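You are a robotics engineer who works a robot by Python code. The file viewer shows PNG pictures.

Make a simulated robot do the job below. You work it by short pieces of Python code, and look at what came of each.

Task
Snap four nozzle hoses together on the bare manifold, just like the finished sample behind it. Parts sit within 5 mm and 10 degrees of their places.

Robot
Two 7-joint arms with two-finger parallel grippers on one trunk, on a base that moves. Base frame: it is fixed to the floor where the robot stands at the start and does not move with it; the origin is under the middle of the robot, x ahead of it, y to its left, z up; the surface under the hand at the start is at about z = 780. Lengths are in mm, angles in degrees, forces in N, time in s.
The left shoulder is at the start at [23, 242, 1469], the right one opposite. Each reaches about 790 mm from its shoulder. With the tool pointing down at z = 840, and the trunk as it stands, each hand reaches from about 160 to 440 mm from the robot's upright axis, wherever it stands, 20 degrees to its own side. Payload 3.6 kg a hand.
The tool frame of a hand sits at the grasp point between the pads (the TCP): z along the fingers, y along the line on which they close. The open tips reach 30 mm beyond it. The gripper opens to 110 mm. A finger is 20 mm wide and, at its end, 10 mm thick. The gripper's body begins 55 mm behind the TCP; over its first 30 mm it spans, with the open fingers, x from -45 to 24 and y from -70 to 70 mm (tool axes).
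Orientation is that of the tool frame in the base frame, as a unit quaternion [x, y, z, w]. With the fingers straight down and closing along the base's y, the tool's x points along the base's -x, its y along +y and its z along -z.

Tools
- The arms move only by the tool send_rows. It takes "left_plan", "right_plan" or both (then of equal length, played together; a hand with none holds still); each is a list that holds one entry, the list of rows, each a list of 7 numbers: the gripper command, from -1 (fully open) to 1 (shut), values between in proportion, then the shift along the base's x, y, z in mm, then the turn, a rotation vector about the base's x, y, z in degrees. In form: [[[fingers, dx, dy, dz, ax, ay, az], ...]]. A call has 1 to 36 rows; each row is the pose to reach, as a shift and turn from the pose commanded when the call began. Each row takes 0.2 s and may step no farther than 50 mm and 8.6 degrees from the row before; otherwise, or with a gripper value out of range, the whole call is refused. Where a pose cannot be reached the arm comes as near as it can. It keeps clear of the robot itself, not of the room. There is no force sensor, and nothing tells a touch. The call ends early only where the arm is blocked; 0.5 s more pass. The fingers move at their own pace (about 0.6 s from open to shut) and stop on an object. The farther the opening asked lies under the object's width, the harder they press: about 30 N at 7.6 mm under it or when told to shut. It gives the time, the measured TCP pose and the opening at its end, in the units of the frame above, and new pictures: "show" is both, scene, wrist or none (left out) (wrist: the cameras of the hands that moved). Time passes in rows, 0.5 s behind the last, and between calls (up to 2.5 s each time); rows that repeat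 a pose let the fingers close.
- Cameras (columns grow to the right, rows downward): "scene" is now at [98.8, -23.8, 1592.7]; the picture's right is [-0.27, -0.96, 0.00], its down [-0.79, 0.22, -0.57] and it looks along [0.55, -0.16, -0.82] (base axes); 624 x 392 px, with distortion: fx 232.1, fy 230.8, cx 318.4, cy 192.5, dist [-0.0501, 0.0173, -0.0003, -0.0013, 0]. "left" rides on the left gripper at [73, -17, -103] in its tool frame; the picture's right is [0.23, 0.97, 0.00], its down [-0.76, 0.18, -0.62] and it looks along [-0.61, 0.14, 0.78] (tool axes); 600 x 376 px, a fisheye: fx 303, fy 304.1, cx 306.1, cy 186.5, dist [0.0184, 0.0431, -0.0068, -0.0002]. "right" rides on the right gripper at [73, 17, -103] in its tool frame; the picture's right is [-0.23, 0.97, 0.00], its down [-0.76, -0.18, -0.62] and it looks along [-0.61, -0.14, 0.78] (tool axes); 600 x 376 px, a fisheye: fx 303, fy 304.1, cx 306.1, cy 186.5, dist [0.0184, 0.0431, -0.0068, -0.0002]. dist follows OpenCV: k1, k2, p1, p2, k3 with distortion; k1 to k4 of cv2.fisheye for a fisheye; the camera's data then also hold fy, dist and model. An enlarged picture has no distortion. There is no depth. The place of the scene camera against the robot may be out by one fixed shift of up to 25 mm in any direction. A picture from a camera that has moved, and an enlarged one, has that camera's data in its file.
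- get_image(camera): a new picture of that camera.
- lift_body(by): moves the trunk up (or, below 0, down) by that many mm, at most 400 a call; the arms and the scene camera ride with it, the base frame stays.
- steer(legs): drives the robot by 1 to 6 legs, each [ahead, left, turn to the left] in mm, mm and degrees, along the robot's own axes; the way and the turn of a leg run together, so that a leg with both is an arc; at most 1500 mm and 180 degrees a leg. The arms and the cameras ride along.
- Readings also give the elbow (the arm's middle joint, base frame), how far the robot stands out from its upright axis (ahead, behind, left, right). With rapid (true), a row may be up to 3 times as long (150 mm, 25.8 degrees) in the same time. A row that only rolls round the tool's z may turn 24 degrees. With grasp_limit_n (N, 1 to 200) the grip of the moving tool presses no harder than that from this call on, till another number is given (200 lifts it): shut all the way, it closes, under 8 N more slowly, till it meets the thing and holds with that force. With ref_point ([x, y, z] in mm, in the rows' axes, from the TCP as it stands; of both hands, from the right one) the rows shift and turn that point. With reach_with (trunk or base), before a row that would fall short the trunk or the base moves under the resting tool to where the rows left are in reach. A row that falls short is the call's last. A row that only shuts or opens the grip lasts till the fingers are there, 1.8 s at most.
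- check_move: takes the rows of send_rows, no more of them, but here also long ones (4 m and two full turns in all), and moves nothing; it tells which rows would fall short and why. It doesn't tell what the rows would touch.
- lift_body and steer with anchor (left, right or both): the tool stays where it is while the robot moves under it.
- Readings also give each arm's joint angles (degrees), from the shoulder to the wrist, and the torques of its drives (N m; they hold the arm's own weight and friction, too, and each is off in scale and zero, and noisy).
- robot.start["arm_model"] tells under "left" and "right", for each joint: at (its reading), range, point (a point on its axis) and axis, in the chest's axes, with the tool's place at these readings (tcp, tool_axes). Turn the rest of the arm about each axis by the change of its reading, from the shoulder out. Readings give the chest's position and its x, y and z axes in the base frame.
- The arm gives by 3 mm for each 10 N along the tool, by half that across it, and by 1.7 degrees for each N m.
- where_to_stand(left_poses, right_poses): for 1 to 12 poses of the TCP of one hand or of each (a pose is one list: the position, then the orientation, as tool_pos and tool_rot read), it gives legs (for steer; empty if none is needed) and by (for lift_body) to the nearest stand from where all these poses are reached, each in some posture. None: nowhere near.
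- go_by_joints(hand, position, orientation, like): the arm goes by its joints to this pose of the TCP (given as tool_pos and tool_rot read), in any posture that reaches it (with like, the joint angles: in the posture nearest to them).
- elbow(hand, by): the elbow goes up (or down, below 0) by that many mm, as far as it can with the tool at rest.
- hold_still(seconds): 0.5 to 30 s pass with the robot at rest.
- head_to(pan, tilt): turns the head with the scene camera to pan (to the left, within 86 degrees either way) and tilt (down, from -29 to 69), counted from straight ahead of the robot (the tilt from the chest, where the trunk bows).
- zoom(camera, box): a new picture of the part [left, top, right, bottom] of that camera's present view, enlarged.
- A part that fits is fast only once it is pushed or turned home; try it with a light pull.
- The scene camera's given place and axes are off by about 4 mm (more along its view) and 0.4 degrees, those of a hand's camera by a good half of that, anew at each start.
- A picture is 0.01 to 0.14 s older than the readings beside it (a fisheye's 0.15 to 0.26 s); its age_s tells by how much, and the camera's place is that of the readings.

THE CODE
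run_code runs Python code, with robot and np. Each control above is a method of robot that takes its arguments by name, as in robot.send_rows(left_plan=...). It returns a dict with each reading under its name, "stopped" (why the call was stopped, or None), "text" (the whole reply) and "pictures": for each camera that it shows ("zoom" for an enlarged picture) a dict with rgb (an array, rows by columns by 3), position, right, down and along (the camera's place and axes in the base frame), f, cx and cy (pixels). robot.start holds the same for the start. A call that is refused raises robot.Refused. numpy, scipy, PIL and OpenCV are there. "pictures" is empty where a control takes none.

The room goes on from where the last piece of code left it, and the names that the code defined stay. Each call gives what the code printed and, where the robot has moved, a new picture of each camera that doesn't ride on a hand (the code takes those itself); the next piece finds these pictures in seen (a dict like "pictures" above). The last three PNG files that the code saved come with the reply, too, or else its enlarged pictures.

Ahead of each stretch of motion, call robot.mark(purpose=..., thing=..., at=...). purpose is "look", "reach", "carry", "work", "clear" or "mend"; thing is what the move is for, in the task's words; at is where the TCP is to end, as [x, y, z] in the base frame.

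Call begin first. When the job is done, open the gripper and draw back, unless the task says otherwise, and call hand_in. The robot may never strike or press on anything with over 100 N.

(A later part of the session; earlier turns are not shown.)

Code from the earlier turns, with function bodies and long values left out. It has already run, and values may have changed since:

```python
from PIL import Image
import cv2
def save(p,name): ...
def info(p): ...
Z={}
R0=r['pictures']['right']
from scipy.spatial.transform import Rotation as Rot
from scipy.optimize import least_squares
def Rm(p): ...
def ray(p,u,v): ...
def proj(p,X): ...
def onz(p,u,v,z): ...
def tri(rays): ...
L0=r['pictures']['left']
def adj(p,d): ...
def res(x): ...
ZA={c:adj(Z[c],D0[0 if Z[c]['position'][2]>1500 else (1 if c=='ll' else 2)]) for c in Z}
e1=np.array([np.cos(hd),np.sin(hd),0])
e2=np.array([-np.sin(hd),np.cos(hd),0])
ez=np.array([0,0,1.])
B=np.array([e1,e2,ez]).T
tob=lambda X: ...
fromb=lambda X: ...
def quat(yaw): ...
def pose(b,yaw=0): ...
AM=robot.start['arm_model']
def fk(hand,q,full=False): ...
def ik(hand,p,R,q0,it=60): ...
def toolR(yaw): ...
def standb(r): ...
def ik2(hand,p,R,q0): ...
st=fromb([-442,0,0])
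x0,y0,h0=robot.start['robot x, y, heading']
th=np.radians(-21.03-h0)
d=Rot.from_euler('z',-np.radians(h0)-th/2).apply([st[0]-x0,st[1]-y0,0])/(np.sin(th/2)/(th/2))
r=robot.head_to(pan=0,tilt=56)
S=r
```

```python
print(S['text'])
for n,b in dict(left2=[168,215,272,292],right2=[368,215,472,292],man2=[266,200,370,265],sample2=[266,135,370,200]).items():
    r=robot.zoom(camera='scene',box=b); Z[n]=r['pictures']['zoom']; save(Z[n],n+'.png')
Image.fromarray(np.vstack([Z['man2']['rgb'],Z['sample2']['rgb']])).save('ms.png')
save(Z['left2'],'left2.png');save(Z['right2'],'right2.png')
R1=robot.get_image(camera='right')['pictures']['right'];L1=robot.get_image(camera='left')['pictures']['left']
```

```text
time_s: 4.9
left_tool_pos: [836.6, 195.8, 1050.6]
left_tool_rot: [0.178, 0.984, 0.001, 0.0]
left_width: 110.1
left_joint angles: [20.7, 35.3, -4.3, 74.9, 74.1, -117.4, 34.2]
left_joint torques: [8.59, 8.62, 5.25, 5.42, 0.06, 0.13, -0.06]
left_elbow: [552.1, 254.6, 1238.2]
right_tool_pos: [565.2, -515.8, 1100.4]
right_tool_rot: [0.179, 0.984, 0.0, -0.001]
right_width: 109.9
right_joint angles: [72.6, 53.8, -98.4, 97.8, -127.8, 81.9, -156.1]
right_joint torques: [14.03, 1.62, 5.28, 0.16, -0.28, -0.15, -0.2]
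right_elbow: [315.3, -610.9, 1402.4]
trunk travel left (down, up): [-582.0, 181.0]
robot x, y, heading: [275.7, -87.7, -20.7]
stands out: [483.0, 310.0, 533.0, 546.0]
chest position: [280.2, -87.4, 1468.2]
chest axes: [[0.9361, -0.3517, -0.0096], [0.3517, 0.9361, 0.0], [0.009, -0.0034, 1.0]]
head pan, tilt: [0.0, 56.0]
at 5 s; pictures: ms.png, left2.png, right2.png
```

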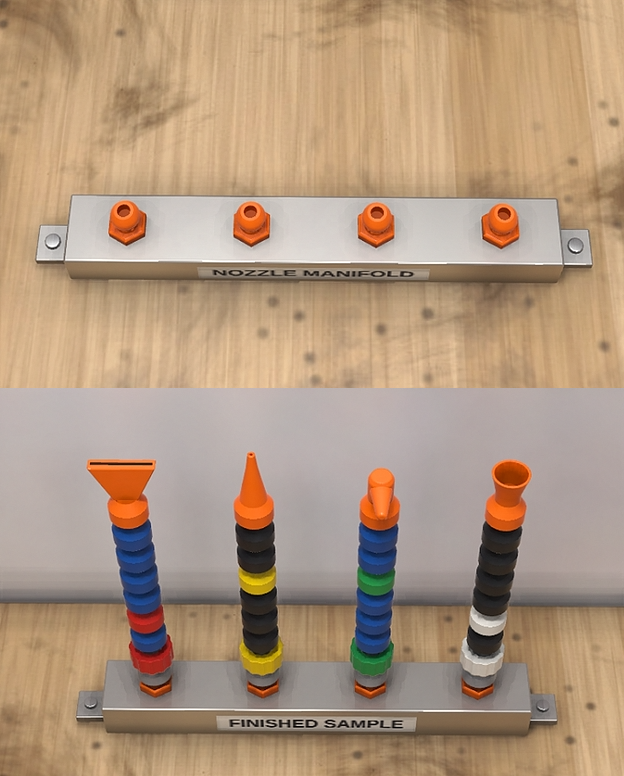

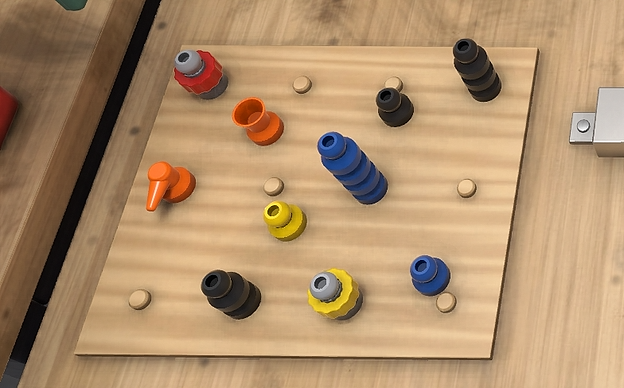

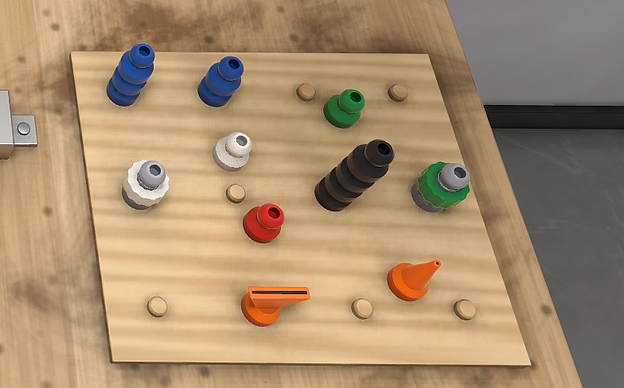

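```python
ZA.update({c:Z[c] for c in ['left2','right2']})
LAST=S
def meas(h,r=None):
    r=r or LAST; return np.array(r[h+'_tool_pos']),Rot.from_quat(r[h+'_tool_rot'])
def Ryaw(yaw): return Rot.from_quat(quat(yaw))
def yawof(R): 
    v=(R*Ryaw(0).inv()).as_rotvec(degrees=True); return v
CMD={h:dict(p=meas(h)[0],R=meas(h)[1],w=110.) for h in ['left','right']}
def gval(w): return float(np.clip(1-w/55.,-1,1))
def path(h,pts,R1=None,w=None,vmax=40,acc=16,rad=25,wspan=(0,.6),rspan=(0,1),nmin=1):
    """pts in bench frame; returns absolute (p,R,w) rows on a rounded polyline"""
    c=CMD[h]; P=[c['p']]+[fromb(p) for p in pts]; D=[P[0]]
    for i in range(1,len(P)-1):
        a,b,d=P[i-1],P[i],P[i+1]; la,ld=np.linalg.norm(a-b),np.linalg.norm(d-b)
        r0=min(rad,la/2);r1=min(rad,ld/2); s0=b+(a-b)*r0/max(la,1e-6); s1=b+(d-b)*r1/max(ld,1e-6)
        for t in np.linspace(0,1,9): D.append((1-t)**2*s0+2*t*(1-t)*b+t*t*s1)
    D.append(P[-1]); D=np.array(D); s=np.r_[0,np.cumsum(np.linalg.norm(np.diff(D,axis=0),axis=1))]; L=s[-1]
    R1=R1 if R1 is not None else c['R']; rv=(R1*c['R'].inv()).as_rotvec(); ang=np.degrees(np.linalg.norm(rv))
    w=c['w'] if w is None else w
    n=nmin
    while True:
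        v=np.minimum(np.minimum((np.arange(n)+.7)*acc,(np.arange(n)[::-1]+.5)*acc),vmax); u=np.cumsum(v)/v.sum()
        ur=np.clip((np.r_[0,u]-rspan[0])/(rspan[1]-rspan[0]),0,1)
        if v.sum()>=L and ang*np.diff(ur).max()<=8.2: break
        n+=1
    out=[]
    for k in range(n):
        p=np.array([np.interp(u[k]*L,s,D[:,j]) for j in range(3)])
        uw=np.clip((u[k]-wspan[0])/(wspan[1]-wspan[0]),0,1)
        out.append((p,Rot.from_rotvec(rv*ur[k+1])*c['R'],c['w']+(w-c['w'])*uw))
    return out
def torows(h,ab):
    c=CMD[h]; return [[[gval(w)]+[float(x) for x in p-c['p']]+[float(x) for x in (R*c['R'].inv()).as_rotvec(degrees=True)] for p,R,w in ab]]
def send(check=False,**kw):
    global LAST
    ab={h:list(kw.pop(h)) for h in ['left','right'] if h in kw}; n=max(len(a) for a in ab.values())
    for h in ab: ab[h]+= [ab[h][-1]]*(n-len(ab[h]))
    plans={h+'_plan':torows(h,ab[h]) for h in ab}
    if check: return robot.check_move(**plans)['text']
    r=robot.send_rows(**plans,**kw); LAST=r
    for h in ab:
        CMD[h]=dict(p=ab[h][-1][0],R=ab[h][-1][1],w=ab[h][-1][2])
    if r['stopped']: print('STOPPED',r['stopped'])
    for h in ab: rep(h)
    return r
def rep(h):
    p,R=meas(h); c=CMD[h]
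    print(h,'t',LAST['time_s'],'at',tob(p),'err',(p-c['p'])@B,'rot',(R*c['R'].inv()).as_rotvec(degrees=True)@B,'w',LAST[h+'_width'],'q',np.array(LAST[h+'_joint angles']).round().astype(int))
def mark(pu,th,b): robot.mark(purpose=pu,thing=th,at=[round(float(v),1) for v in fromb(b)])
pl=path('left',[[30,450,1025]],Ryaw(0),55,wspan=(0,1)); pr=path('right',[[-50,-240.5,1025]],Ryaw(-10),55,wspan=(0,1))
print(send(check=True,left=pl,right=pr))
```

```text
every row is in reach
at 5 s; pictures: scene
```

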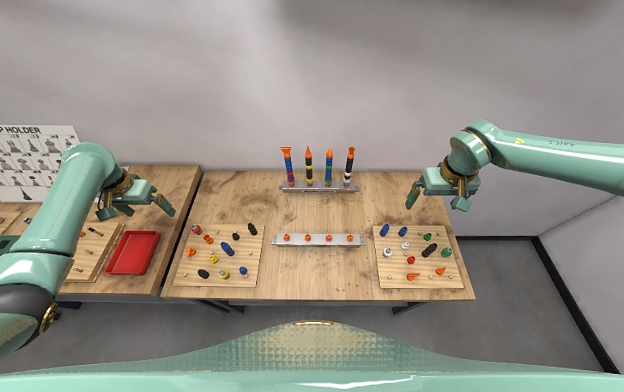

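```python
mark('reach','red valve and white valve',[30,450,1025])
send(left=pl,right=pr)
r=robot.lift_body(by=-240,anchor='both'); LAST=r; print(r['text']); rep('left'); rep('right')
def cam(h): return robot.get_image(camera=h)['pictures'][h]
L2=cam('left');R2=cam('right'); Image.fromarray(np.hstack([L2['rgb'],R2['rgb']])).save('w.png')
```

```text
left t 6.8 at [  31.   449.7 1025.8] err [ 1.  -0.3  0.8] rot [-0.2  0.3  0.2] w 54.8 q [  33   29  -11   56   65 -107   26]
right t 6.8 at [ -51.1 -240.1 1026.7] err [-1.1  0.4  1.7] rot [-0.2  0.1 -0.2] w 55.0 q [  62   46  -99   96 -136   76 -133]
time_s: 10.8
left_tool_pos: [877.2, 161.4, 1025.4]
left_tool_rot: [0.185, 0.983, -0.001, 0.0]
left_width: 54.8
left_joint angles: [49.3, 53.6, -21.1, 90.8, 127.7, -154.9, 79.7]
left_joint torques: [9.12, 6.89, 7.92, 3.38, -0.02, 0.13, -0.09]
left_elbow: [644.2, 293.9, 1106.7]
right_tool_pos: [554.2, -455.0, 1028.3]
right_tool_rot: [0.267, 0.964, -0.002, 0.001]
right_width: 55.0
right_joint angles: [94.1, 59.5, -89.7, 125.1, -126.9, 108.8, -138.9]
right_joint torques: [11.86, -0.79, 4.83, -0.92, -0.36, -0.24, -0.21]
right_elbow: [328.2, -638.7, 1222.5]
trunk travel left (down, up): [-342.0, 421.0]
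robot x, y, heading: [275.7, -87.8, -20.7]
stands out: [527.0, 310.0, 559.0, 558.0]
chest position: [313.7, -101.7, 1232.2]
chest axes: [[0.9303, -0.3496, -0.1109], [0.3517, 0.9361, -0.0001], [0.1039, -0.039, 0.9938]]
head pan, tilt: [0.0, 56.0]
left t 10.8 at [  29.8  450.5 1025.4] err [-0.2  0.5  0.4] rot [-0.1 -0.  -0.3] w 54.8 q [  49   54  -21   91  128 -155   80]
right t 10.8 at [ -50.5 -240.8 1028.3] err [-0.5 -0.3  3.3] rot [-0.2 -0.1  0.1] w 55.0 q [  94   60  -90  125 -127  109 -139]
at 11 s; pictures: scene, w.png
```

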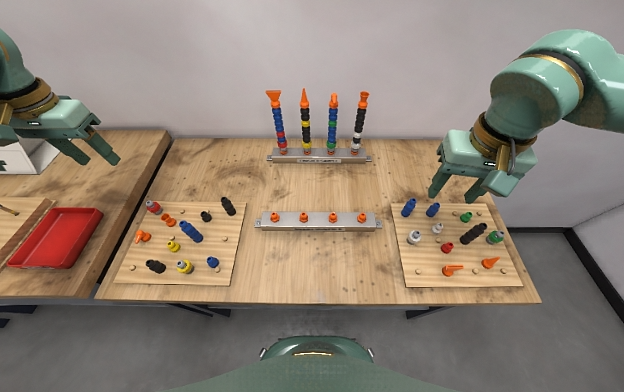

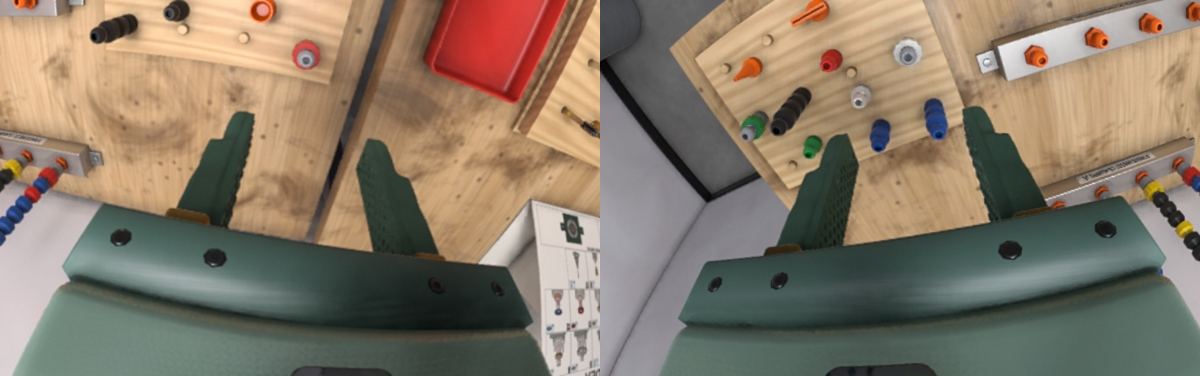

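```python
def zoom(h,box):
    p=robot.zoom(camera=h,box=[int(round(b)) for b in box])['pictures']['zoom']
    if h!='scene': p['tp'],p['tR']=meas(h); p['w']=LAST[h+'_width']
    return p
def t2w(p,X): return p['tp']+p['tR'].apply(X)
def draw(p,curves,name=None,col=(0,255,255),scale=1):
    im=cv2.resize(p['rgb'],None,fx=scale,fy=scale,interpolation=cv2.INTER_CUBIC).copy()
    for c in curves:
        uv=(proj(p,c)+.5)*scale-.5
        cv2.polylines(im,[np.round(uv*16).astype(np.int32)],False,col,1,cv2.LINE_AA,4)
    if name: Image.fromarray(im).save(name)
    return im
def fingers(p):
    out=[]
    for s in (1,-1):
        y=s*p['w']/2; y2=y+10*s
        out.append(t2w(p,[[10,y,-10],[10,y,30],[-10,y,30],[-10,y,-10]])); out.append(t2w(p,[[10,y,30],[10,y2,30],[10,y2,10]]))
    return out
FL=zoom('left',[190,30,430,270]); FR=zoom('right',[185,30,425,270])
Image.fromarray(np.hstack([FL['rgb'],FR['rgb']])).save('f0.png')
Image.fromarray(np.hstack([draw(FL,fingers(FL)),draw(FR,fingers(FR))])).save('f1.png')
for p in (FL,FR): print(p['tR'].inv().apply(p['position']-p['tp']), (p['tR'].inv().as_matrix()@Rm(p)).T.round(4).tolist())
```

```text
[  72.2  -16.2 -103.9] [[0.2255, 0.9743, -0.0007], [-0.7619, 0.1759, -0.6235], [-0.6074, 0.1411, 0.7818]]
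[  72.8   16.  -101.7] [[-0.2278, 0.9738, 0.0006], [-0.7633, -0.1781, -0.621], [-0.6046, -0.1419, 0.7838]]
at 11 s; pictures: f0.png, f1.png
```

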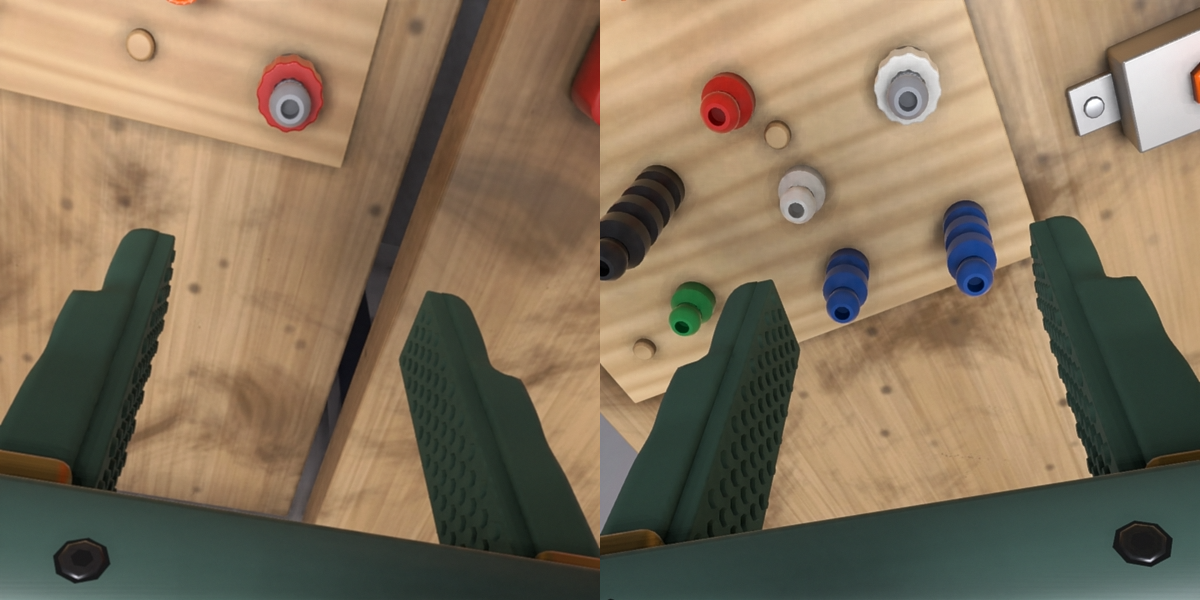

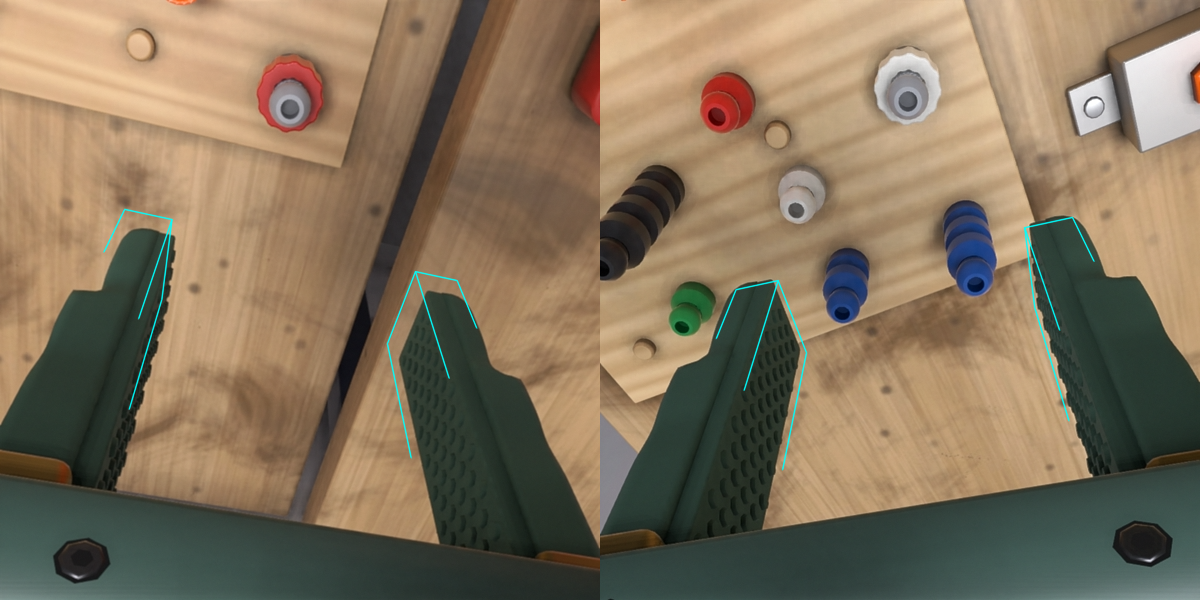

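```python
FA=[zoom('left',[215,100,275,160]),zoom('left',[340,125,400,185]),zoom('right',[215,120,275,180]),zoom('right',[345,95,405,155])]
g=lambda a:(255*(a/255.)**.6).astype(np.uint8)
Image.fromarray(np.vstack([np.hstack([g(FA[0]['rgb']),g(FA[1]['rgb'])]),np.hstack([g(FA[2]['rgb']),g(FA[3]['rgb'])])])).save('f0.png')
np.set_printoptions(precision=4)
for h,ps,rs in [('left',[L0,L1,L2],[robot.start,S,LAST]),('right',[R0,R1,R2],[robot.start,S,LAST])]:
    for p,r_ in zip(ps,rs):
        tp,tR=meas(h,r_); print(h,tR.inv().apply(p['position']-tp),(tR.inv().as_matrix()@Rm(p)).T.ravel())
print([ (p['f'],p['cx'],p['cy']) for p in FA])
np.set_printoptions(precision=1)
```

```text
left [  72.1952  -18.1952 -102.4812] [ 0.2294  0.9733  0.0018 -0.7634  0.1811 -0.6199 -0.6037  0.1408  0.7847]
left [  73.2247  -15.6386 -104.1049] [ 0.2252  0.9743  0.0026 -0.7625  0.1778 -0.6221 -0.6066  0.138   0.783 ]
left [  72.2046  -16.1576 -103.8952] [ 0.2255  0.9743 -0.0007 -0.7619  0.1759 -0.6235 -0.6074  0.1411  0.7818]
right [  72.9   16.  -102.9] [-0.2266  0.974  -0.0007 -0.7629 -0.1779 -0.6216 -0.6056 -0.1404  0.7832]
right [  74.0168   16.1024 -103.7603] [-0.226   0.9741 -0.0008 -0.7607 -0.1769 -0.6245 -0.6085 -0.1405  0.781 ]
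right [  72.8054   15.9742 -101.672 ] [-0.2278  0.9738  0.0006 -0.7633 -0.1781 -0.621  -0.6046 -0.1419  0.7838]
[(2238.2, 770.8, 733.8), (2238.2, -187.7, 541.8), (2238.2, 766.8, 579.3), (2238.2, -234.2, 775.3)]
at 11 s; pictures: f0.png
```

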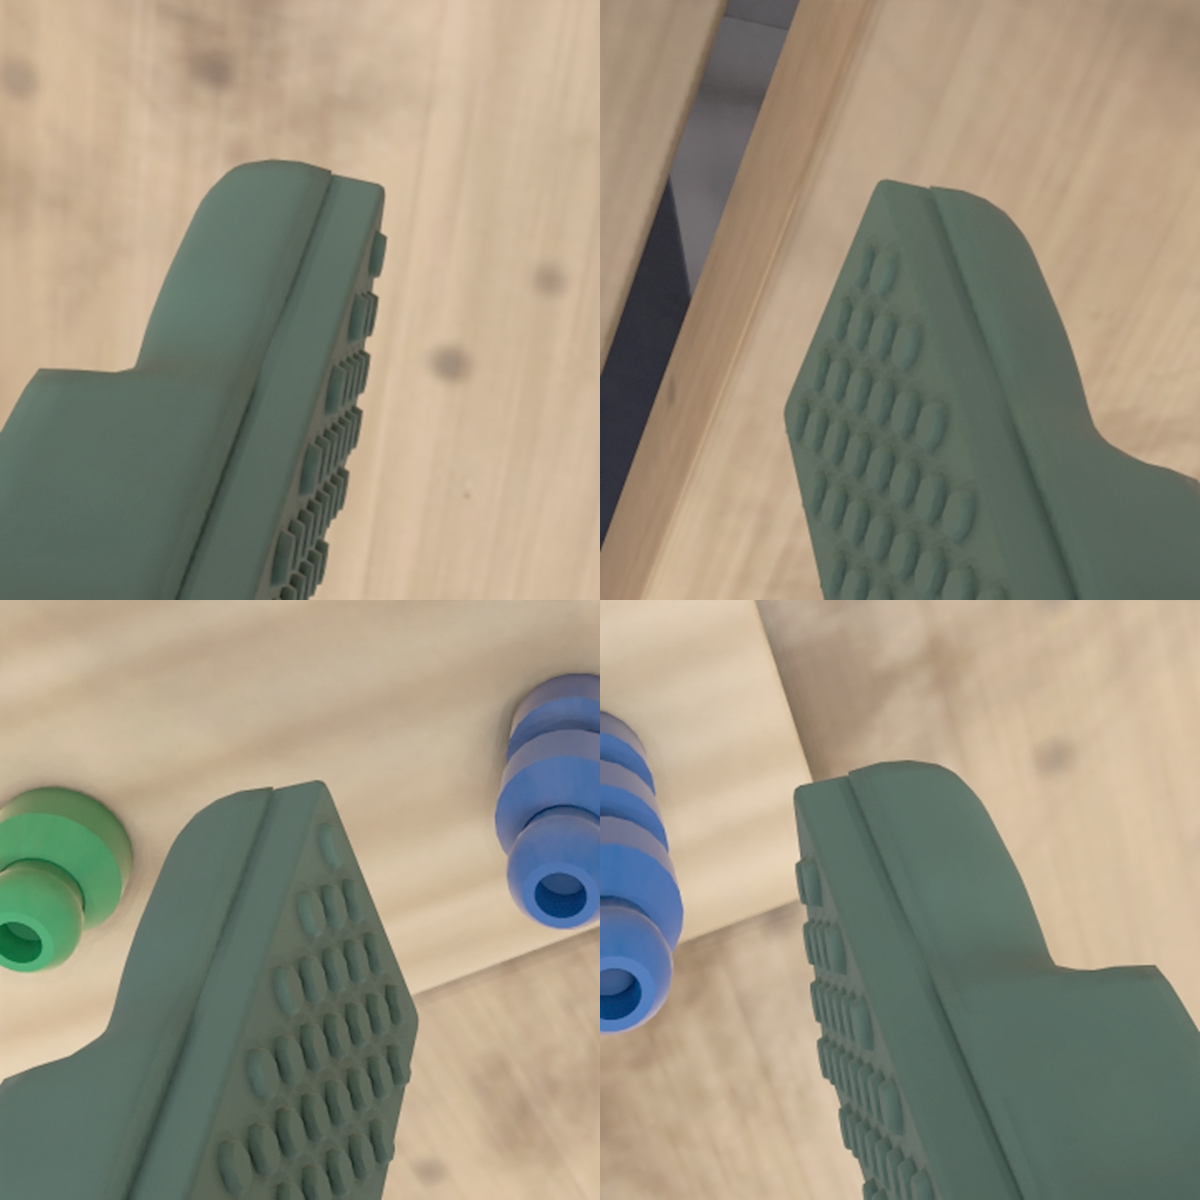

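```python
NOM={}
for h,sg in [('left',1),('right',-1)]:
    A=np.array([[.2262*sg,.9741,0],[-.7622,.1772*sg,-.6226],[-.6062,.1406*sg,.7827]]).T
    U,_,Vt=np.linalg.svd(A); NOM[h]=(np.array([73,-17.*sg,-103]),U@Vt)
def incam(p,pos,R):
    q=dict(p); q['position']=pos; q['right'],q['down'],q['along']=R.T; return q
def camtool(h,d): return NOM[h][0]+d[:3],Rot.from_rotvec(np.radians(d[3:])).as_matrix()@NOM[h][1]
def resf(x):
    r=[]; a,dy=x[12:14]; sc=x[14:20].reshape(2,3)
    for h,d,ob in [('left',x[:6],[(FA[0],(a,-27.45-dy,30),(385,186),2),(FA[1],(a,27.45+dy,30),(282,179),2),(FA[1],(-a,27.45+dy,30),(183,412),3),
            (L2,sc[0]*[1,-1,1],(121,237),.7),(L2,sc[1]*[1,-1,1],(215,257),.7),(L2,sc[1],(436,285),.7),(L2,sc[0],(498,289),.7),(L0,(a,-55-dy,30),(197,103),1),(L0,(a,55+dy,30),(415,151),1),(L0,(-a,55+dy,30),(403,178),1)]),
        ('right',x[6:12],[(FA[2],(a,-27.5-dy,30),(323,179),2),(FA[2],(-a,-27.5-dy,30),(419,420),3),(FA[3],(a,27.5+dy,30),(193,187),2),
            (R2,sc[0]*[1,-1,1],(114,284),.7),(R2,sc[1]*[1,-1,1],(179,281),.7),(R2,sc[1],(410,250),.7),(R2,sc[0],(505,229),.7),(R0,(a,-55-dy,30),(198,146),1),(R0,(a,55+dy,30),(419,99),1),(R0,(-a,-55-dy,30),(210,173),1)])]:
        pos,R=camtool(h,d)
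        for p,X,uv,sd in ob: r+=list((proj(incam(p,pos,R),X)[0]-uv)/sd)
        r+=list(d[:3]/1.5)+list(d[3:]/.2)
    return np.r_[r,(a-10)/.5,(dy-.5)/.5,(sc[0,0]-sc[1,0])/.1]
s=least_squares(resf,np.r_[np.zeros(12),10,.5,24,50,-58,24,25,-58]); np.set_printoptions(precision=2)
print(s.cost,s.x); print(s.fun); DC={'left':s.x[:6].copy(),'right':s.x[6:12].copy()}
for h,ps in [('left',[L0,L1,L2]),('right',[R0,R1,R2])]:
    for p in ps:
        R=Rm(p)@NOM[h][1].T; print(h,p['position']-R@NOM[h][0],Rot.from_matrix(R).as_quat().round(4).tolist())
```

```text
18.666649126116422 [  0.77  -1.08   2.21   0.19   0.04  -0.13  -1.6   -1.38   2.79  -0.05   0.03   0.03   9.64   0.85  23.53  45.98 -64.08  23.51  25.22 -64.01]
[-0.53  0.02 -0.63 -0.29  0.53 -0.19 -0.25 -0.18  0.2   0.22  0.37  0.46 -0.23 -0.52  2.45  1.18  1.25 -0.89 -1.03  0.74  0.51 -0.72  1.47  0.95
  0.19 -0.65 -0.54 -0.12 -0.59 -0.7   0.28  0.18  0.72  0.4  -0.37 -0.72 -0.28 -0.04  0.38  0.29  0.21 -0.61 -0.77  0.49  2.46  1.71 -1.07 -0.92
  1.86 -0.24  0.17  0.15 -0.71  0.7   0.25]
left [ 425.37  462.3  1050.63] [-0.0016, 1.0, -0.0002, -0.0004]
left [ 836.77  196.81 1051.67] [0.1786, 0.9839, -0.0003, -0.0002]
left [ 878.39  161.9  1026.39] [0.1853, 0.9827, -0.0006, 0.0006]
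right [ 420.5  -299.66 1100.93] [0.0002, 1.0, 0.0004, -0.0005]
right [ 564.21 -516.35 1101.37] [0.1788, 0.9839, -0.0002, 0.0003]
right [ 553.57 -456.   1026.84] [0.2677, 0.9635, -0.0019, 0.0]
at 11 s; pictures: none, as the robot has not moved
```

```python
def toolest(p,h):
    R=Rm(p)@NOM[h][1].T; pc=p['position']-R@NOM[h][0]; Rc=Rot.from_matrix(R)
    if 'tp' in p:
        Rc=Rot.concatenate([Rc,p['tR']]).mean(); pc=(pc+p['tp'])/2
    return pc,Rc
def fix(p,h,tp=None,tR=None):
    a,b=toolest(p,h); tp=a if tp is None else tp; tR=b if tR is None else tR
    pos,R=camtool(h,DC[h]); q=incam(p,tp+tR.apply(pos),tR.as_matrix()@R); q['tp'],q['tR']=tp,tR; q['hand']=h; return q
np.set_printoptions(precision=1)
a=fix(FL,'left'); b=fix(FR,'right')
print('rvalve',tob(onz(a,290,107,838.2)),'peg',tob(onz(a,140,45,793.5)),'corner',tob(onz(a,343,167,786.7)))
for n,uv,z in [('wvalve',(307,100),838.2),('red1',(117,116),820.3),('white1',(196,210),820.3),('blue3',(376,284),860.3),('blue2',(243,313),840.3),('green1',(82,325),820.3),('peg',(177,135),793.5),('peg',(43,349),793.5),('bolt',(494,107),789)]:
    print(n,tob(onz(b,*uv,z)))
for n,b_ in dict(left3=[112,195,250,290],right3=[388,195,526,292],man3=[262,190,382,250],sample3=[258,85,378,170]).items():
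    Z[n]=zoom('scene',b_)
VS=zoom('right',[430,110,600,280]); save(VS,'f0.png'); 
VS2=zoom('left',[0,120,130,250]); save(VS2,'f1.png'); save(Z['sample3'],'sample3.png')
```

```text
rvalve [ 30.3 449.3 838.2] peg [ 31.2 379.6 793.5] corner [ 65.9 485.3 786.7]
wvalve [ -49.6 -241.3  838.2]
red1 [ -72.3 -323.4  820.3]
white1 [ -20.1 -312.2  820.3]
blue3 [  30.1 -240.9  860.3]
blue2 [  30.6 -310.3  840.3]
green1 [  13.3 -401.6  820.3]
peg [ -49.1 -310.8  793.5]
peg [  30.  -450.2  793.5]
bolt [   0.6 -163.8  789. ]
at 11 s; pictures: f0.png, f1.png, sample3.png
```

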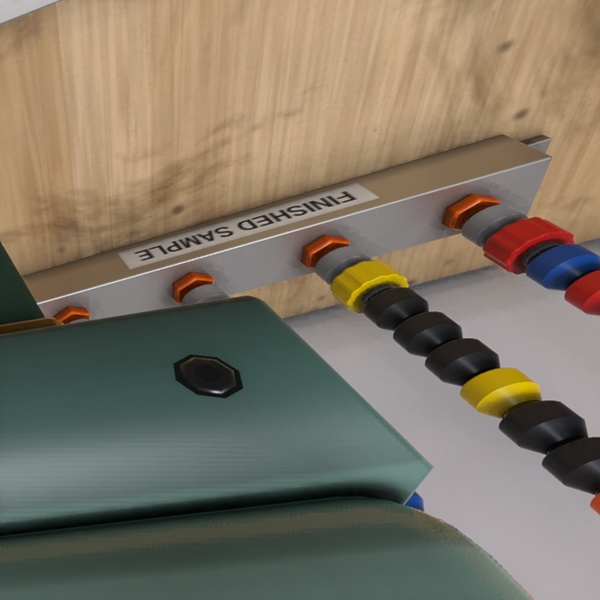

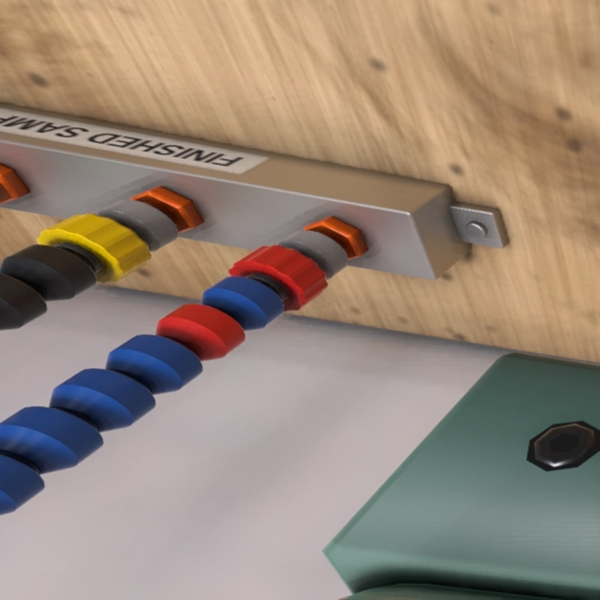

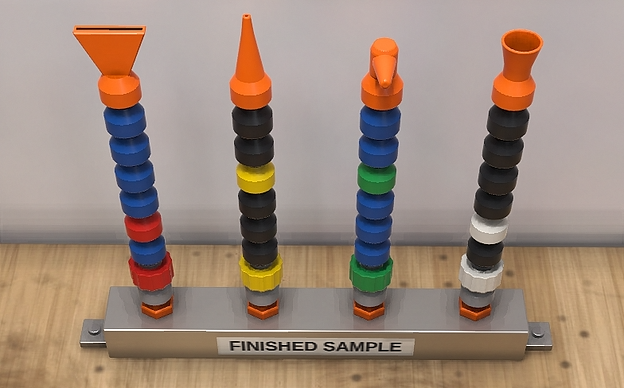

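```python
CMD['right']['p']=CMD['right']['p']+np.array([0,0,2.2]); CMD['left']['p']=CMD['left']['p']+np.array([0,0,.5])
mark('reach','red valve and white valve',[30.3,449.5,884])
send(left=path('left',[[30.3,449.5,884]]),right=path('right',[[-49.7,-241.2,884]]))
def look(h,b,half=45):
    """enlargement of a hand camera round bench point b, with corrected camera pose"""
    tp,tR=meas(h); pos,R=camtool(h,DC[h]); base=L0 if h=='left' else R0
    uv=proj(incam(base,tp+tR.apply(pos),tR.as_matrix()@R),fromb(b))[0]
    uv=np.clip(uv,[half,half],[600-half,376-half])
    return fix(zoom(h,[uv[0]-half,uv[1]-half,uv[0]+half,uv[1]+half]),h)
A=look('left',[30.3,449.5,815]); Bq=look('right',[-49.7,-241.2,815])
Image.fromarray(np.hstack([A['rgb'],Bq['rgb']])).save('f0.png')
for p in (A,Bq): print(tob(p['tp']),yawof(p['tR']),p['f'])
```

```text
left t 12.5 at [ 30.4 452.6 883.6] err [ 0.1  3.1 -0.4] rot [-0.1 -0.  -0.3] w 54.8 q [  34   45  -16   83   92 -126   50]
right t 12.5 at [ -51.5 -241.2  883.2] err [-1.8  0.  -0.8] rot [-0.1 -0.  -0.2] w 55.0 q [  76   56  -96  117 -138   90 -132]
[ 30.5 451.6 883.3] [-0.1  0.1 -0.3] 1875.6
[ -50.7 -242.3  882.9] [ -0.2   0.  -10.2] 1873.1
at 12 s; pictures: scene, f0.png
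```

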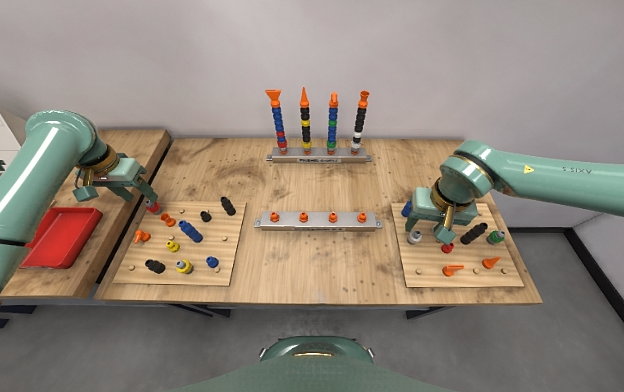

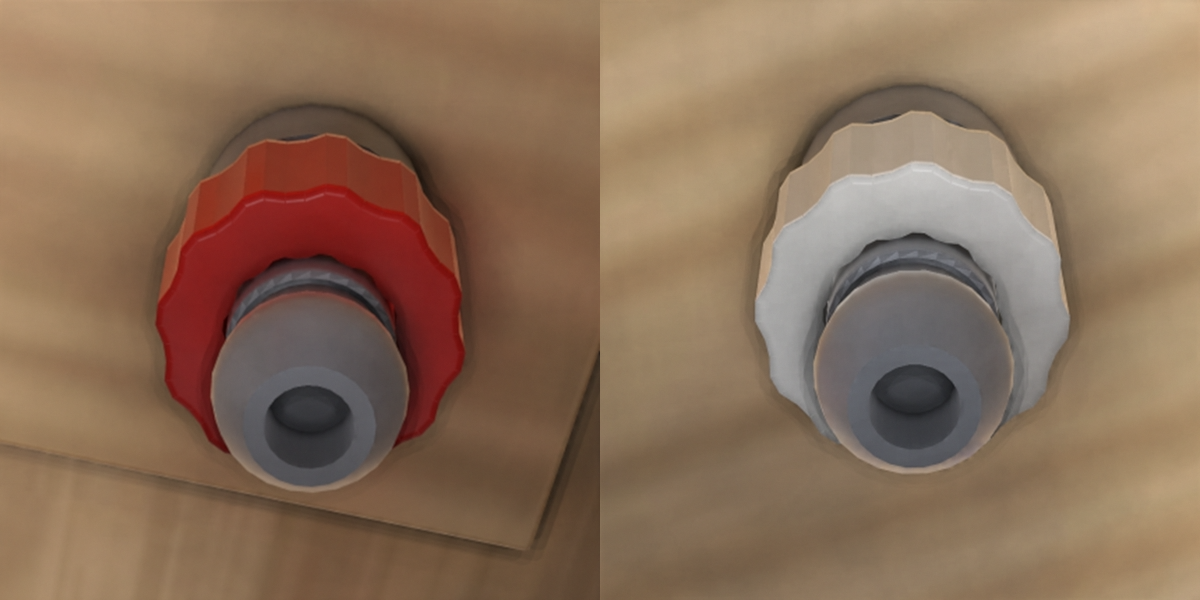

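```python
def circ(b,r,n=48,a0=0,a1=360,ax=None):
    t=np.radians(np.linspace(a0,a1,n+1)); return np.array([fromb([b[0]+r*np.cos(x),b[1]+r*np.sin(x),b[2]]) for x in t])
X,e=tri([ray(A,310,427),ray(a,290,107)]); print(tob(X),e)
X,e=tri([ray(Bq,314,405),ray(b,307,100)]); print(tob(X),e)
ims=[]
for p,uv in [(A,(310,427)),(Bq,(314,405))]:
    c=tob(onz(p,*uv,838.2)); print(c,np.linalg.norm(fromb(c)-p['position']),(fromb(c)-p['position'])@p['along'])
    ims.append(draw(p,[circ(c,3.8),circ(c,5.7),circ([c[0],c[1],786.7],12.5),circ([c[0],c[1],819],14.5),circ([c[0],c[1],805],14.5)]))
Image.fromarray(np.hstack(ims)).save('f1.png')
```

```text
[ 30.3 449.3 838.2] [np.float64(0.018742244194180756), np.float64(0.018742244194151617)]
[ -48.3 -241.5  833.2] [np.float64(0.31399935911363397), np.float64(0.31399935911345767)]
[ 30.4 449.3 838.2] 164.21827094198588 161.1418658227847
[ -50.6 -240.3  838.2] 162.03282152856602 158.51147505034686
at 12 s; pictures: f1.png
```

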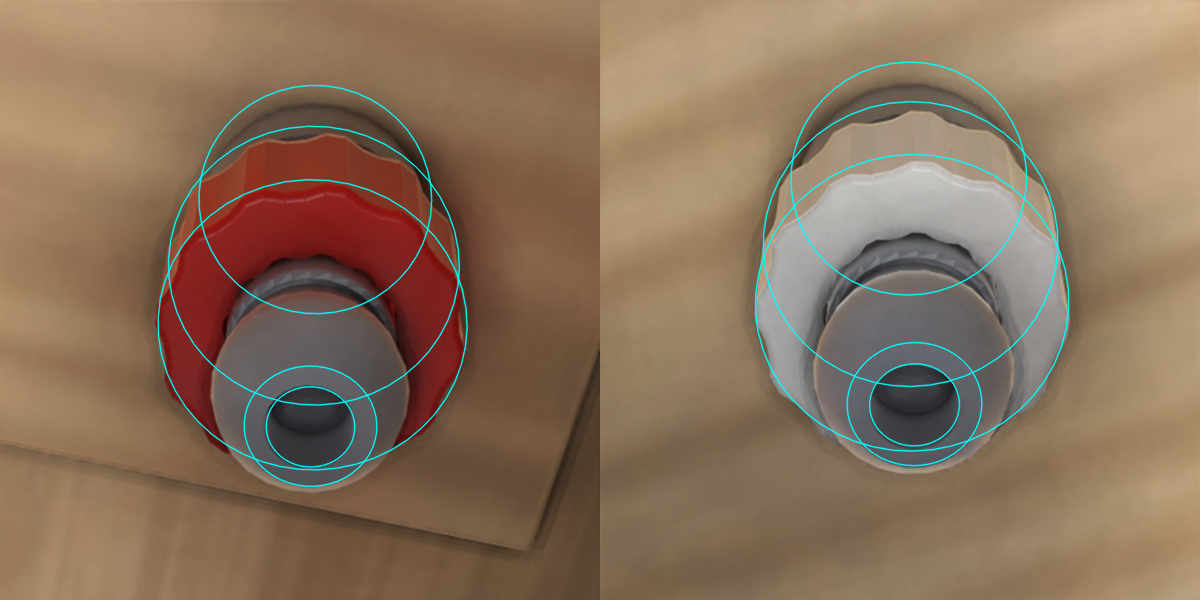

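```python
CMD['left']['p']=A['tp'].copy(); CMD['right']['p']=Bq['tp'].copy()
def grip(h,w=0): 
    c=CMD[h]; return send(**{h:[(c['p'],c['R'],w)]})
mark('reach','red valve',[30.3,449.3,830])
send(left=path('left',[[30.3,449.3,860],[30.3,449.3,830]],vmax=25,acc=10))
grip('left')
G=look('left',[30.3,449.3,815],60); print(tob(G['tp'])); save(G,'f0.png')
```

```text
left t 13.9 at [ 29.7 447.1 831.2] err [-0.6 -2.2  1.2] rot [-0.2  0.1 -0.3] w 54.8 q [  31   41  -16   78   83 -116   42]
left t 14.8 at [ 29.5 447.3 830.7] err [-0.8 -2.   0.7] rot [-0.1 -0.  -0.3] w 27.4 q [  31   41  -16   77   82 -116   42]
[ 29.7 447.  831.2]
at 15 s; pictures: scene, f0.png
```

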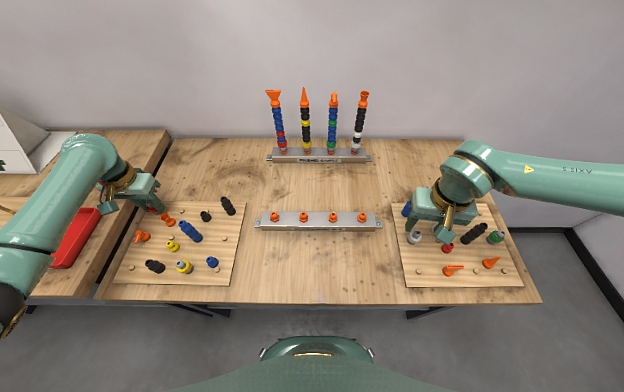

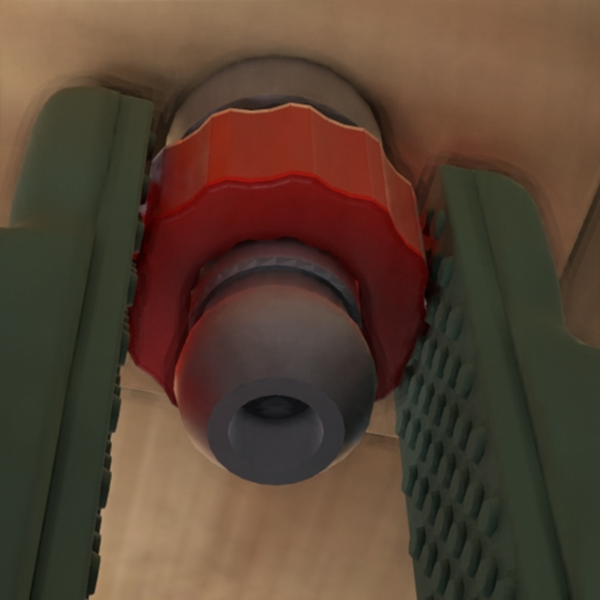

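```python
print(robot.get_image(camera='left')['text'])
def intool(p,uv,zt):
    o,d=ray(p,*uv); o=p['tR'].inv().apply(o-p['tp']); d=p['tR'].inv().apply(d); return o+d*(zt-o[2])/d[2]
print(intool(G,(276,432),831-838.2))
CMD['left']['p']=CMD['left']['p']+B@np.array([-.2,-2.1,.7])
CMD['right']['p']=fromb([-49.7,-241.2,884])
HX={1:[0,112.5],2:[0,37.5],3:[0,-37.5],4:[0,-112.5]}
mark('carry','red valve',[0,112.5,925])
send(left=path('left',[[30,447.2,935],[0,112.5,935],[0,112.5,925]],rad=50))
H=look('left',[0,112.5,870],65); print(tob(H['tp']),yawof(H['tR'])); save(H,'f0.png')
```

```text
taken
[ 1.3 -0.4 -7.2]
left t 17.8 at [  0.1 111.2 925.6] err [ 0.1 -1.3  0.6] rot [-0.2  0.1 -0.3] w 27.4 q [  55   24  -58  103  107 -138  114]
[ -0.3 111.4 925.9] [-0.2  0.1 -0.2]
at 18 s; pictures: scene, f0.png
```

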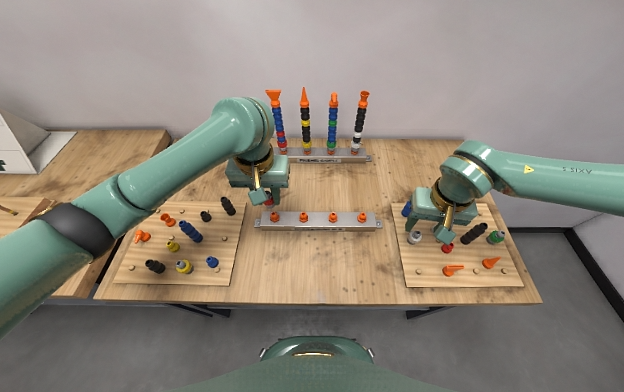

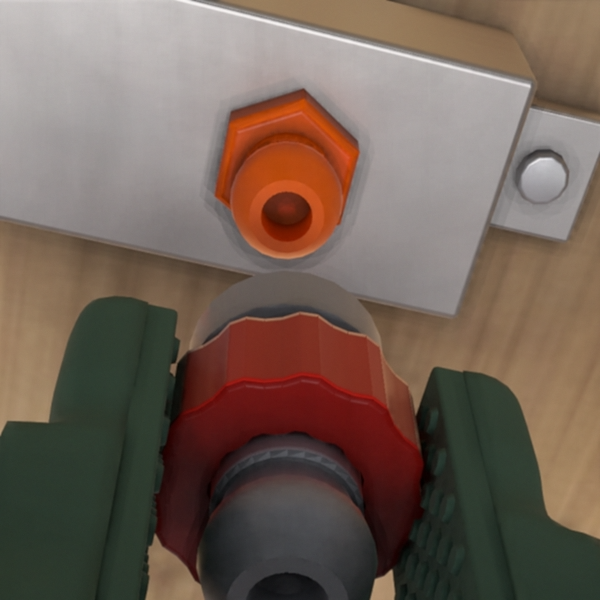

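```python
from scipy.ndimage import map_coordinates, gaussian_filter
from scipy.optimize import minimize
def feat(p,s=1.3):
    if ('ft',s) not in p:
        L=np.log(p['rgb'].astype(float)+12); p[('ft',s)]=(np.dstack([gaussian_filter(L[...,k],s,order=(0,1)) for k in range(3)]),np.dstack([gaussian_filter(L[...,k],s,order=(1,0)) for k in range(3)]))
    return p[('ft',s)]
def escore(p,curve,s=1.3):
    uv=proj(p,curve); t=np.gradient(uv,axis=0); t/=np.linalg.norm(t,axis=1)[:,None]+1e-9
    gx,gy=feat(p,s); v=0
    for k in range(3):
        v=v+(map_coordinates(gx[...,k],[uv[:,1],uv[:,0]],order=1)*-t[:,1]+map_coordinates(gy[...,k],[uv[:,1],uv[:,0]],order=1)*t[:,0])**2
    return np.mean(np.sqrt(np.sqrt(v)))
def ring(c,r,u,v,a0=0,a1=360,n=48):
    t=np.radians(np.linspace(a0,a1,n+1))[:,None]; return c+r*(np.cos(t)*u+np.sin(t)*v)
def sil(p,c,r):
    d=c-p['position']; D=np.linalg.norm(d); d=d/D; u=np.cross(d,p['down']);u/=np.linalg.norm(u); v=np.cross(d,u)
    return ring(c-d*r*r/D,r*np.sqrt(1-r*r/D/D),u,v)
BALL=dict(rh=3.8,rf=5.6,rb=8.65,dz=6.5)
def ballcurves(p,top,q=BALL):
    return [ring(top,q['rh'],e1,e2),ring(top,q['rf'],e1,e2),sil(p,top-ez*q['dz'],q['rb'])]
def fitball(p,b,rng=3.5):
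    b=np.array(b,float)
    f=lambda d,s:-sum(w*escore(p,c,s) for w,c in zip((1,.6,1),ballcurves(p,fromb(b+[d[0],d[1],0]))))
    gs=np.arange(-rng,rng+.01,.35); best=min(((f((x,y),2.2),x,y) for x in gs for y in gs))
    s=minimize(f,best[1:],args=(1.3,),method='Nelder-Mead',options=dict(xatol=.01,fatol=1e-5,initial_simplex=np.array(best[1:])+[[0,0],[.2,0],[0,.2]]))
    return b+[s.x[0],s.x[1],0]
# profile from the standing valves
for p,c in [(A,[30.4,449.3,838.2]),(Bq,[-50.6,-240.3,838.2])]:
    c=fitball(p,c)
    f=lambda x:-sum(escore(p,k) for k in ballcurves(p,fromb(c+[x[0],x[1],0]),dict(rh=x[2],rf=x[3],rb=x[4],dz=x[5])))
    x0=np.array([0,0,3.8,5.6,8.65,6.5]); s=minimize(f,x0,method='Nelder-Mead',options=dict(initial_simplex=np.vstack([x0,x0+.15*np.eye(6)])))
    print(c,s.x.round(2).tolist())
H2=look('left',[0,112.5,905],65)
tg=fitball(H,[0,112.5,837.2]); print('target',tg,'rel',tg-tob(H['tp']))
top=fitball(H2,tob(H2['tp'])+[-1.3,-.4,7.2]); print('held top rel',top-tob(H2['tp']))
cA=fitball(A,[30.4,449.3,838.2])
for p,c in [(A,cA),(Bq,fitball(Bq,[-50.6,-240.3,838.2])),(H2,top)]:
    for dz in (51.5,49.5):
        rs=np.arange(9,13.5,.05); sc=[escore(p,ring(fromb(c-[0,0,dz]),r,-e1,e2,-45,45)) for r in rs]; print(dz,rs[np.argmax(sc)].round(2),end='; ')
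    print()
Image.fromarray(np.hstack([draw(H,ballcurves(H,fromb(tg))),draw(H2,ballcurves(H2,fromb(top))+[ring(fromb(top-[0,0,51.5]),11,-e1,e2,-70,70)])])).save('f1.png')
```

```text
[ 30.4 449.2 838.2] [0.04, 0.01, 3.91, 5.73, 8.74, 6.58]
[ -50.4 -240.4  838.2] [0.04, -0.01, 3.9, 5.71, 8.71, 6.57]
target [ -0.2 111.3 837.2] rel [  0.1  -0.2 -88.7]
held top rel [-1.2 -0.4  7.2]
51.5 10.8; 49.5 11.35; 
51.5 10.65; 49.5 11.25; 
51.5 9.85; 49.5 10.75;
at 18 s; pictures: f1.png
```

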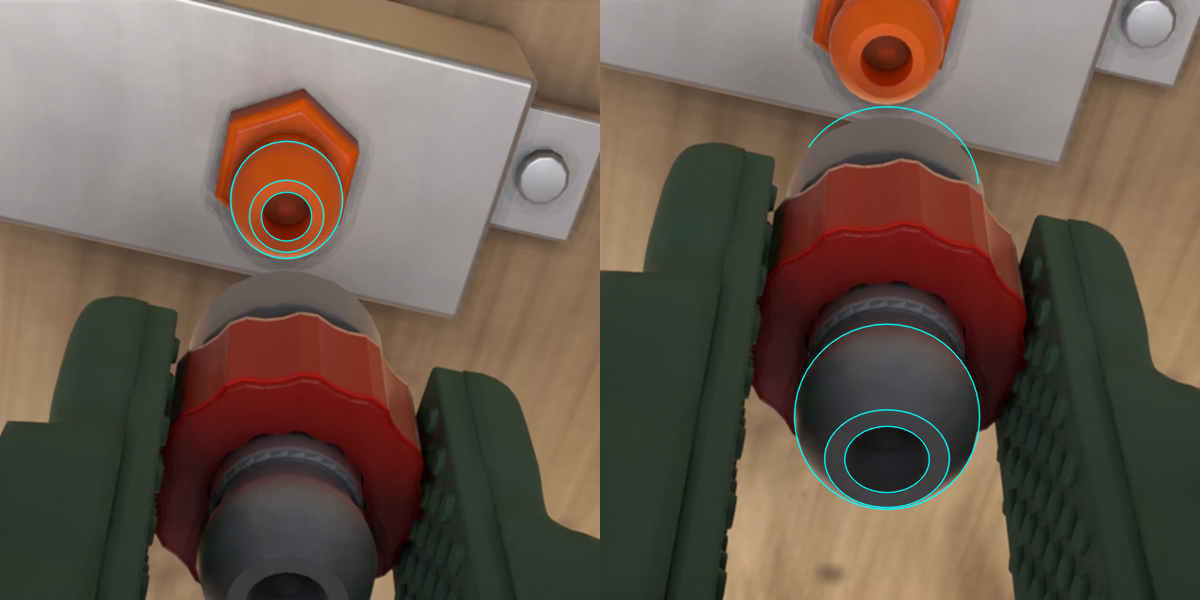

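```python
BALL.update(rh=3.9,rf=5.72,rb=8.72,dz=6.57)
c=tob(CMD['left']['p']); xy=c[:2]+[1.0,.2]
mark('work','red valve',[*xy,868])
p1=path('left',[[*xy,900],[*xy,888]],vmax=20,acc=10)
p1+=[(fromb([*xy,z]),CMD['left']['R'],0) for z in (883,878,873,868)]
send(left=p1); print(LAST['left_joint torques'])
H3=look('left',[0,112.5,850],65); print(tob(H3['tp']),yawof(H3['tR']))
top=fitball(H3,tob(H3['tp'])+[-1.3,-.4,7.2]); print('held top rel',top-tob(H3['tp']))
S3=zoom('scene',[245,185,305,235])
draw(H3,ballcurves(H3,fromb(top)),'f0.png'); save(S3,'f1.png')
```

```text
left t 20.0 at [ -0.1 112.1 869. ] err [-1.1 -0.6  1. ] rot [-0.1 -0.  -0.3] w 27.4 q [  47   21  -55   98   93 -131  103]
[10.02, 0.09, 6.47, 4.95, 0.04, 0.11, -0.01]
[ -0.4 112.3 868.2] [-0.1  0.  -0.2]
held top rel [-1.2 -0.4  7.2]
at 20 s; pictures: scene, f0.png, f1.png
```

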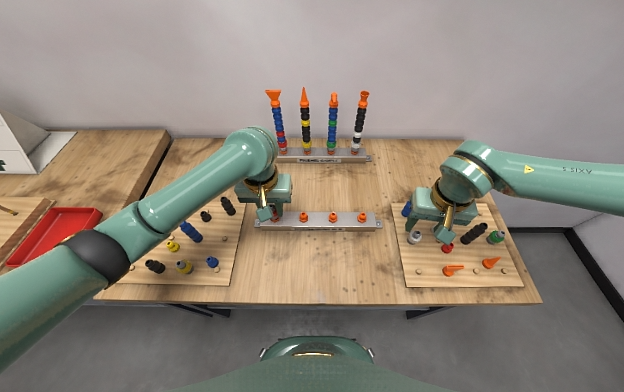

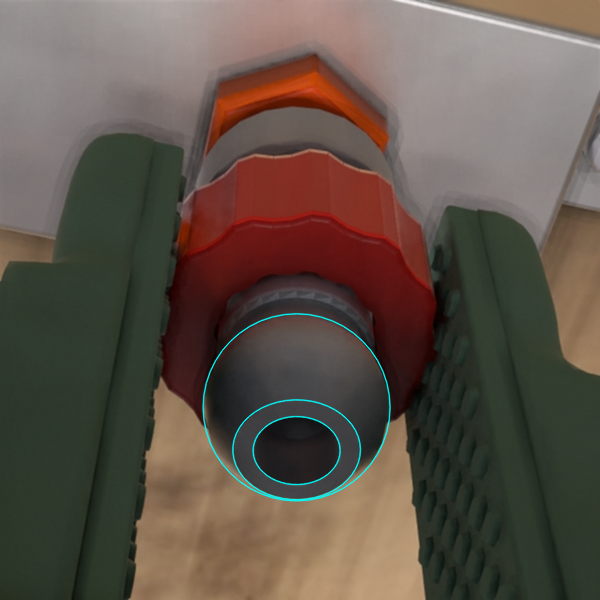

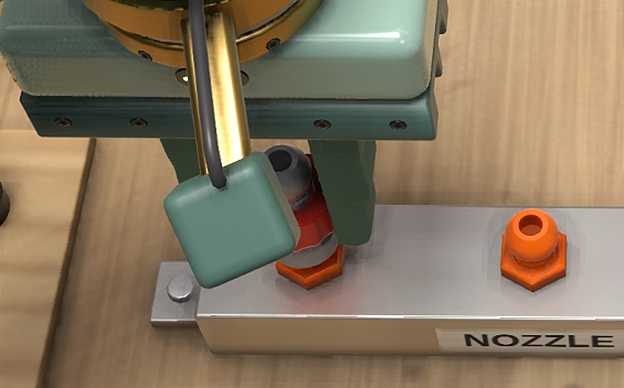

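```python
send(left=[(fromb([*xy,z]),CMD['left']['R'],0) for z in (864,860)]); print(LAST['left_joint torques'])
H3=look('left',[0,112.5,850],65); print(tob(H3['tp']),yawof(H3['tR']))
top=fitball(H3,tob(H3['tp'])+[-1.3,-.4,7.2]); print('held top rel',top-tob(H3['tp']))
draw(H3,ballcurves(H3,fromb(top)),'f0.png')
```

```text
left t 20.6 at [  1.7 113.5 866. ] err [0.7 0.8 6. ] rot [-0.2  0.1 -0.4] w 27.4 q [  46   21  -54   97   92 -131  102]
[7.63, 1.83, 3.9, 1.94, -0.5, -0.08, 0.01]
[  1.3 112.5 866.3] [-0.1  0.1 -0.3]
held top rel [-1.2 -0.4  7.2]
at 21 s; pictures: scene, f0.png
```

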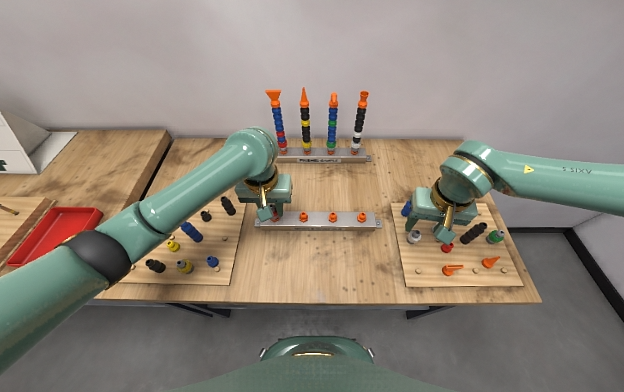

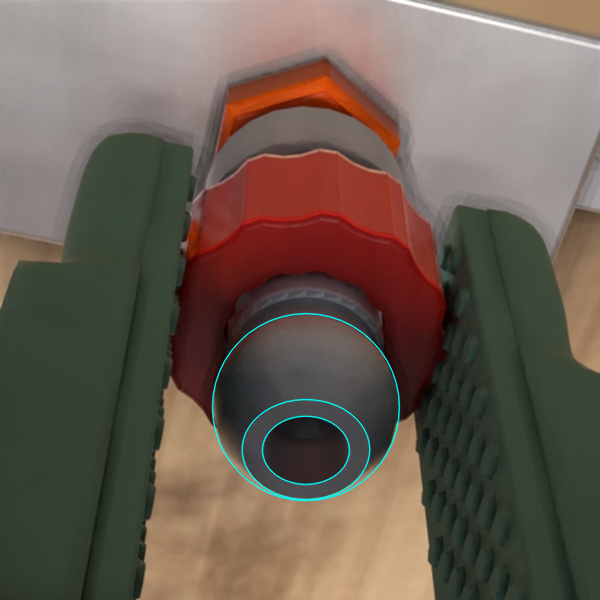

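```python
V1=fix(VS,'right'); V2=fix(VS2,'left')
# the held valve's collar heights, relative to its ball top
for p,c in [(A,cA),(H3,top)]:
    zs=np.arange(12,38,.1); sc=np.array([escore(p,ring(fromb(c-[0,0,dz]),13.9,-e1,e2,-50,50),2.2) for dz in zs])
    from scipy.signal import find_peaks
    print([(zs[i].round(1),sc[i].round(2)) for i in find_peaks(sc,prominence=.01)[0]])
ims=[]
for p in (V1,V2):
    cs=[]
    for y in (112.5-1,37.5-1):
        cs+=[circ([231,y,873.4-18.2],14.2),circ([231,y,873.4-31.5],14.2),circ([231,y,816],11)]
        cs+=[circ([231,y,873.4-13.5+20*k+9],12.5) for k in range(4)]
    ims.append(draw(p,cs,scale=2))
Image.fromarray(ims[0][200:900,500:]).save('f0.png');Image.fromarray(ims[1][200:1000,:900]).save('f1.png')
```

```text
[(np.float64(18.2), np.float64(0.34)), (np.float64(31.6), np.float64(0.27))]
[(np.float64(17.8), np.float64(0.31)), (np.float64(31.1), np.float64(0.32))]
at 21 s; pictures: f0.png, f1.png
```

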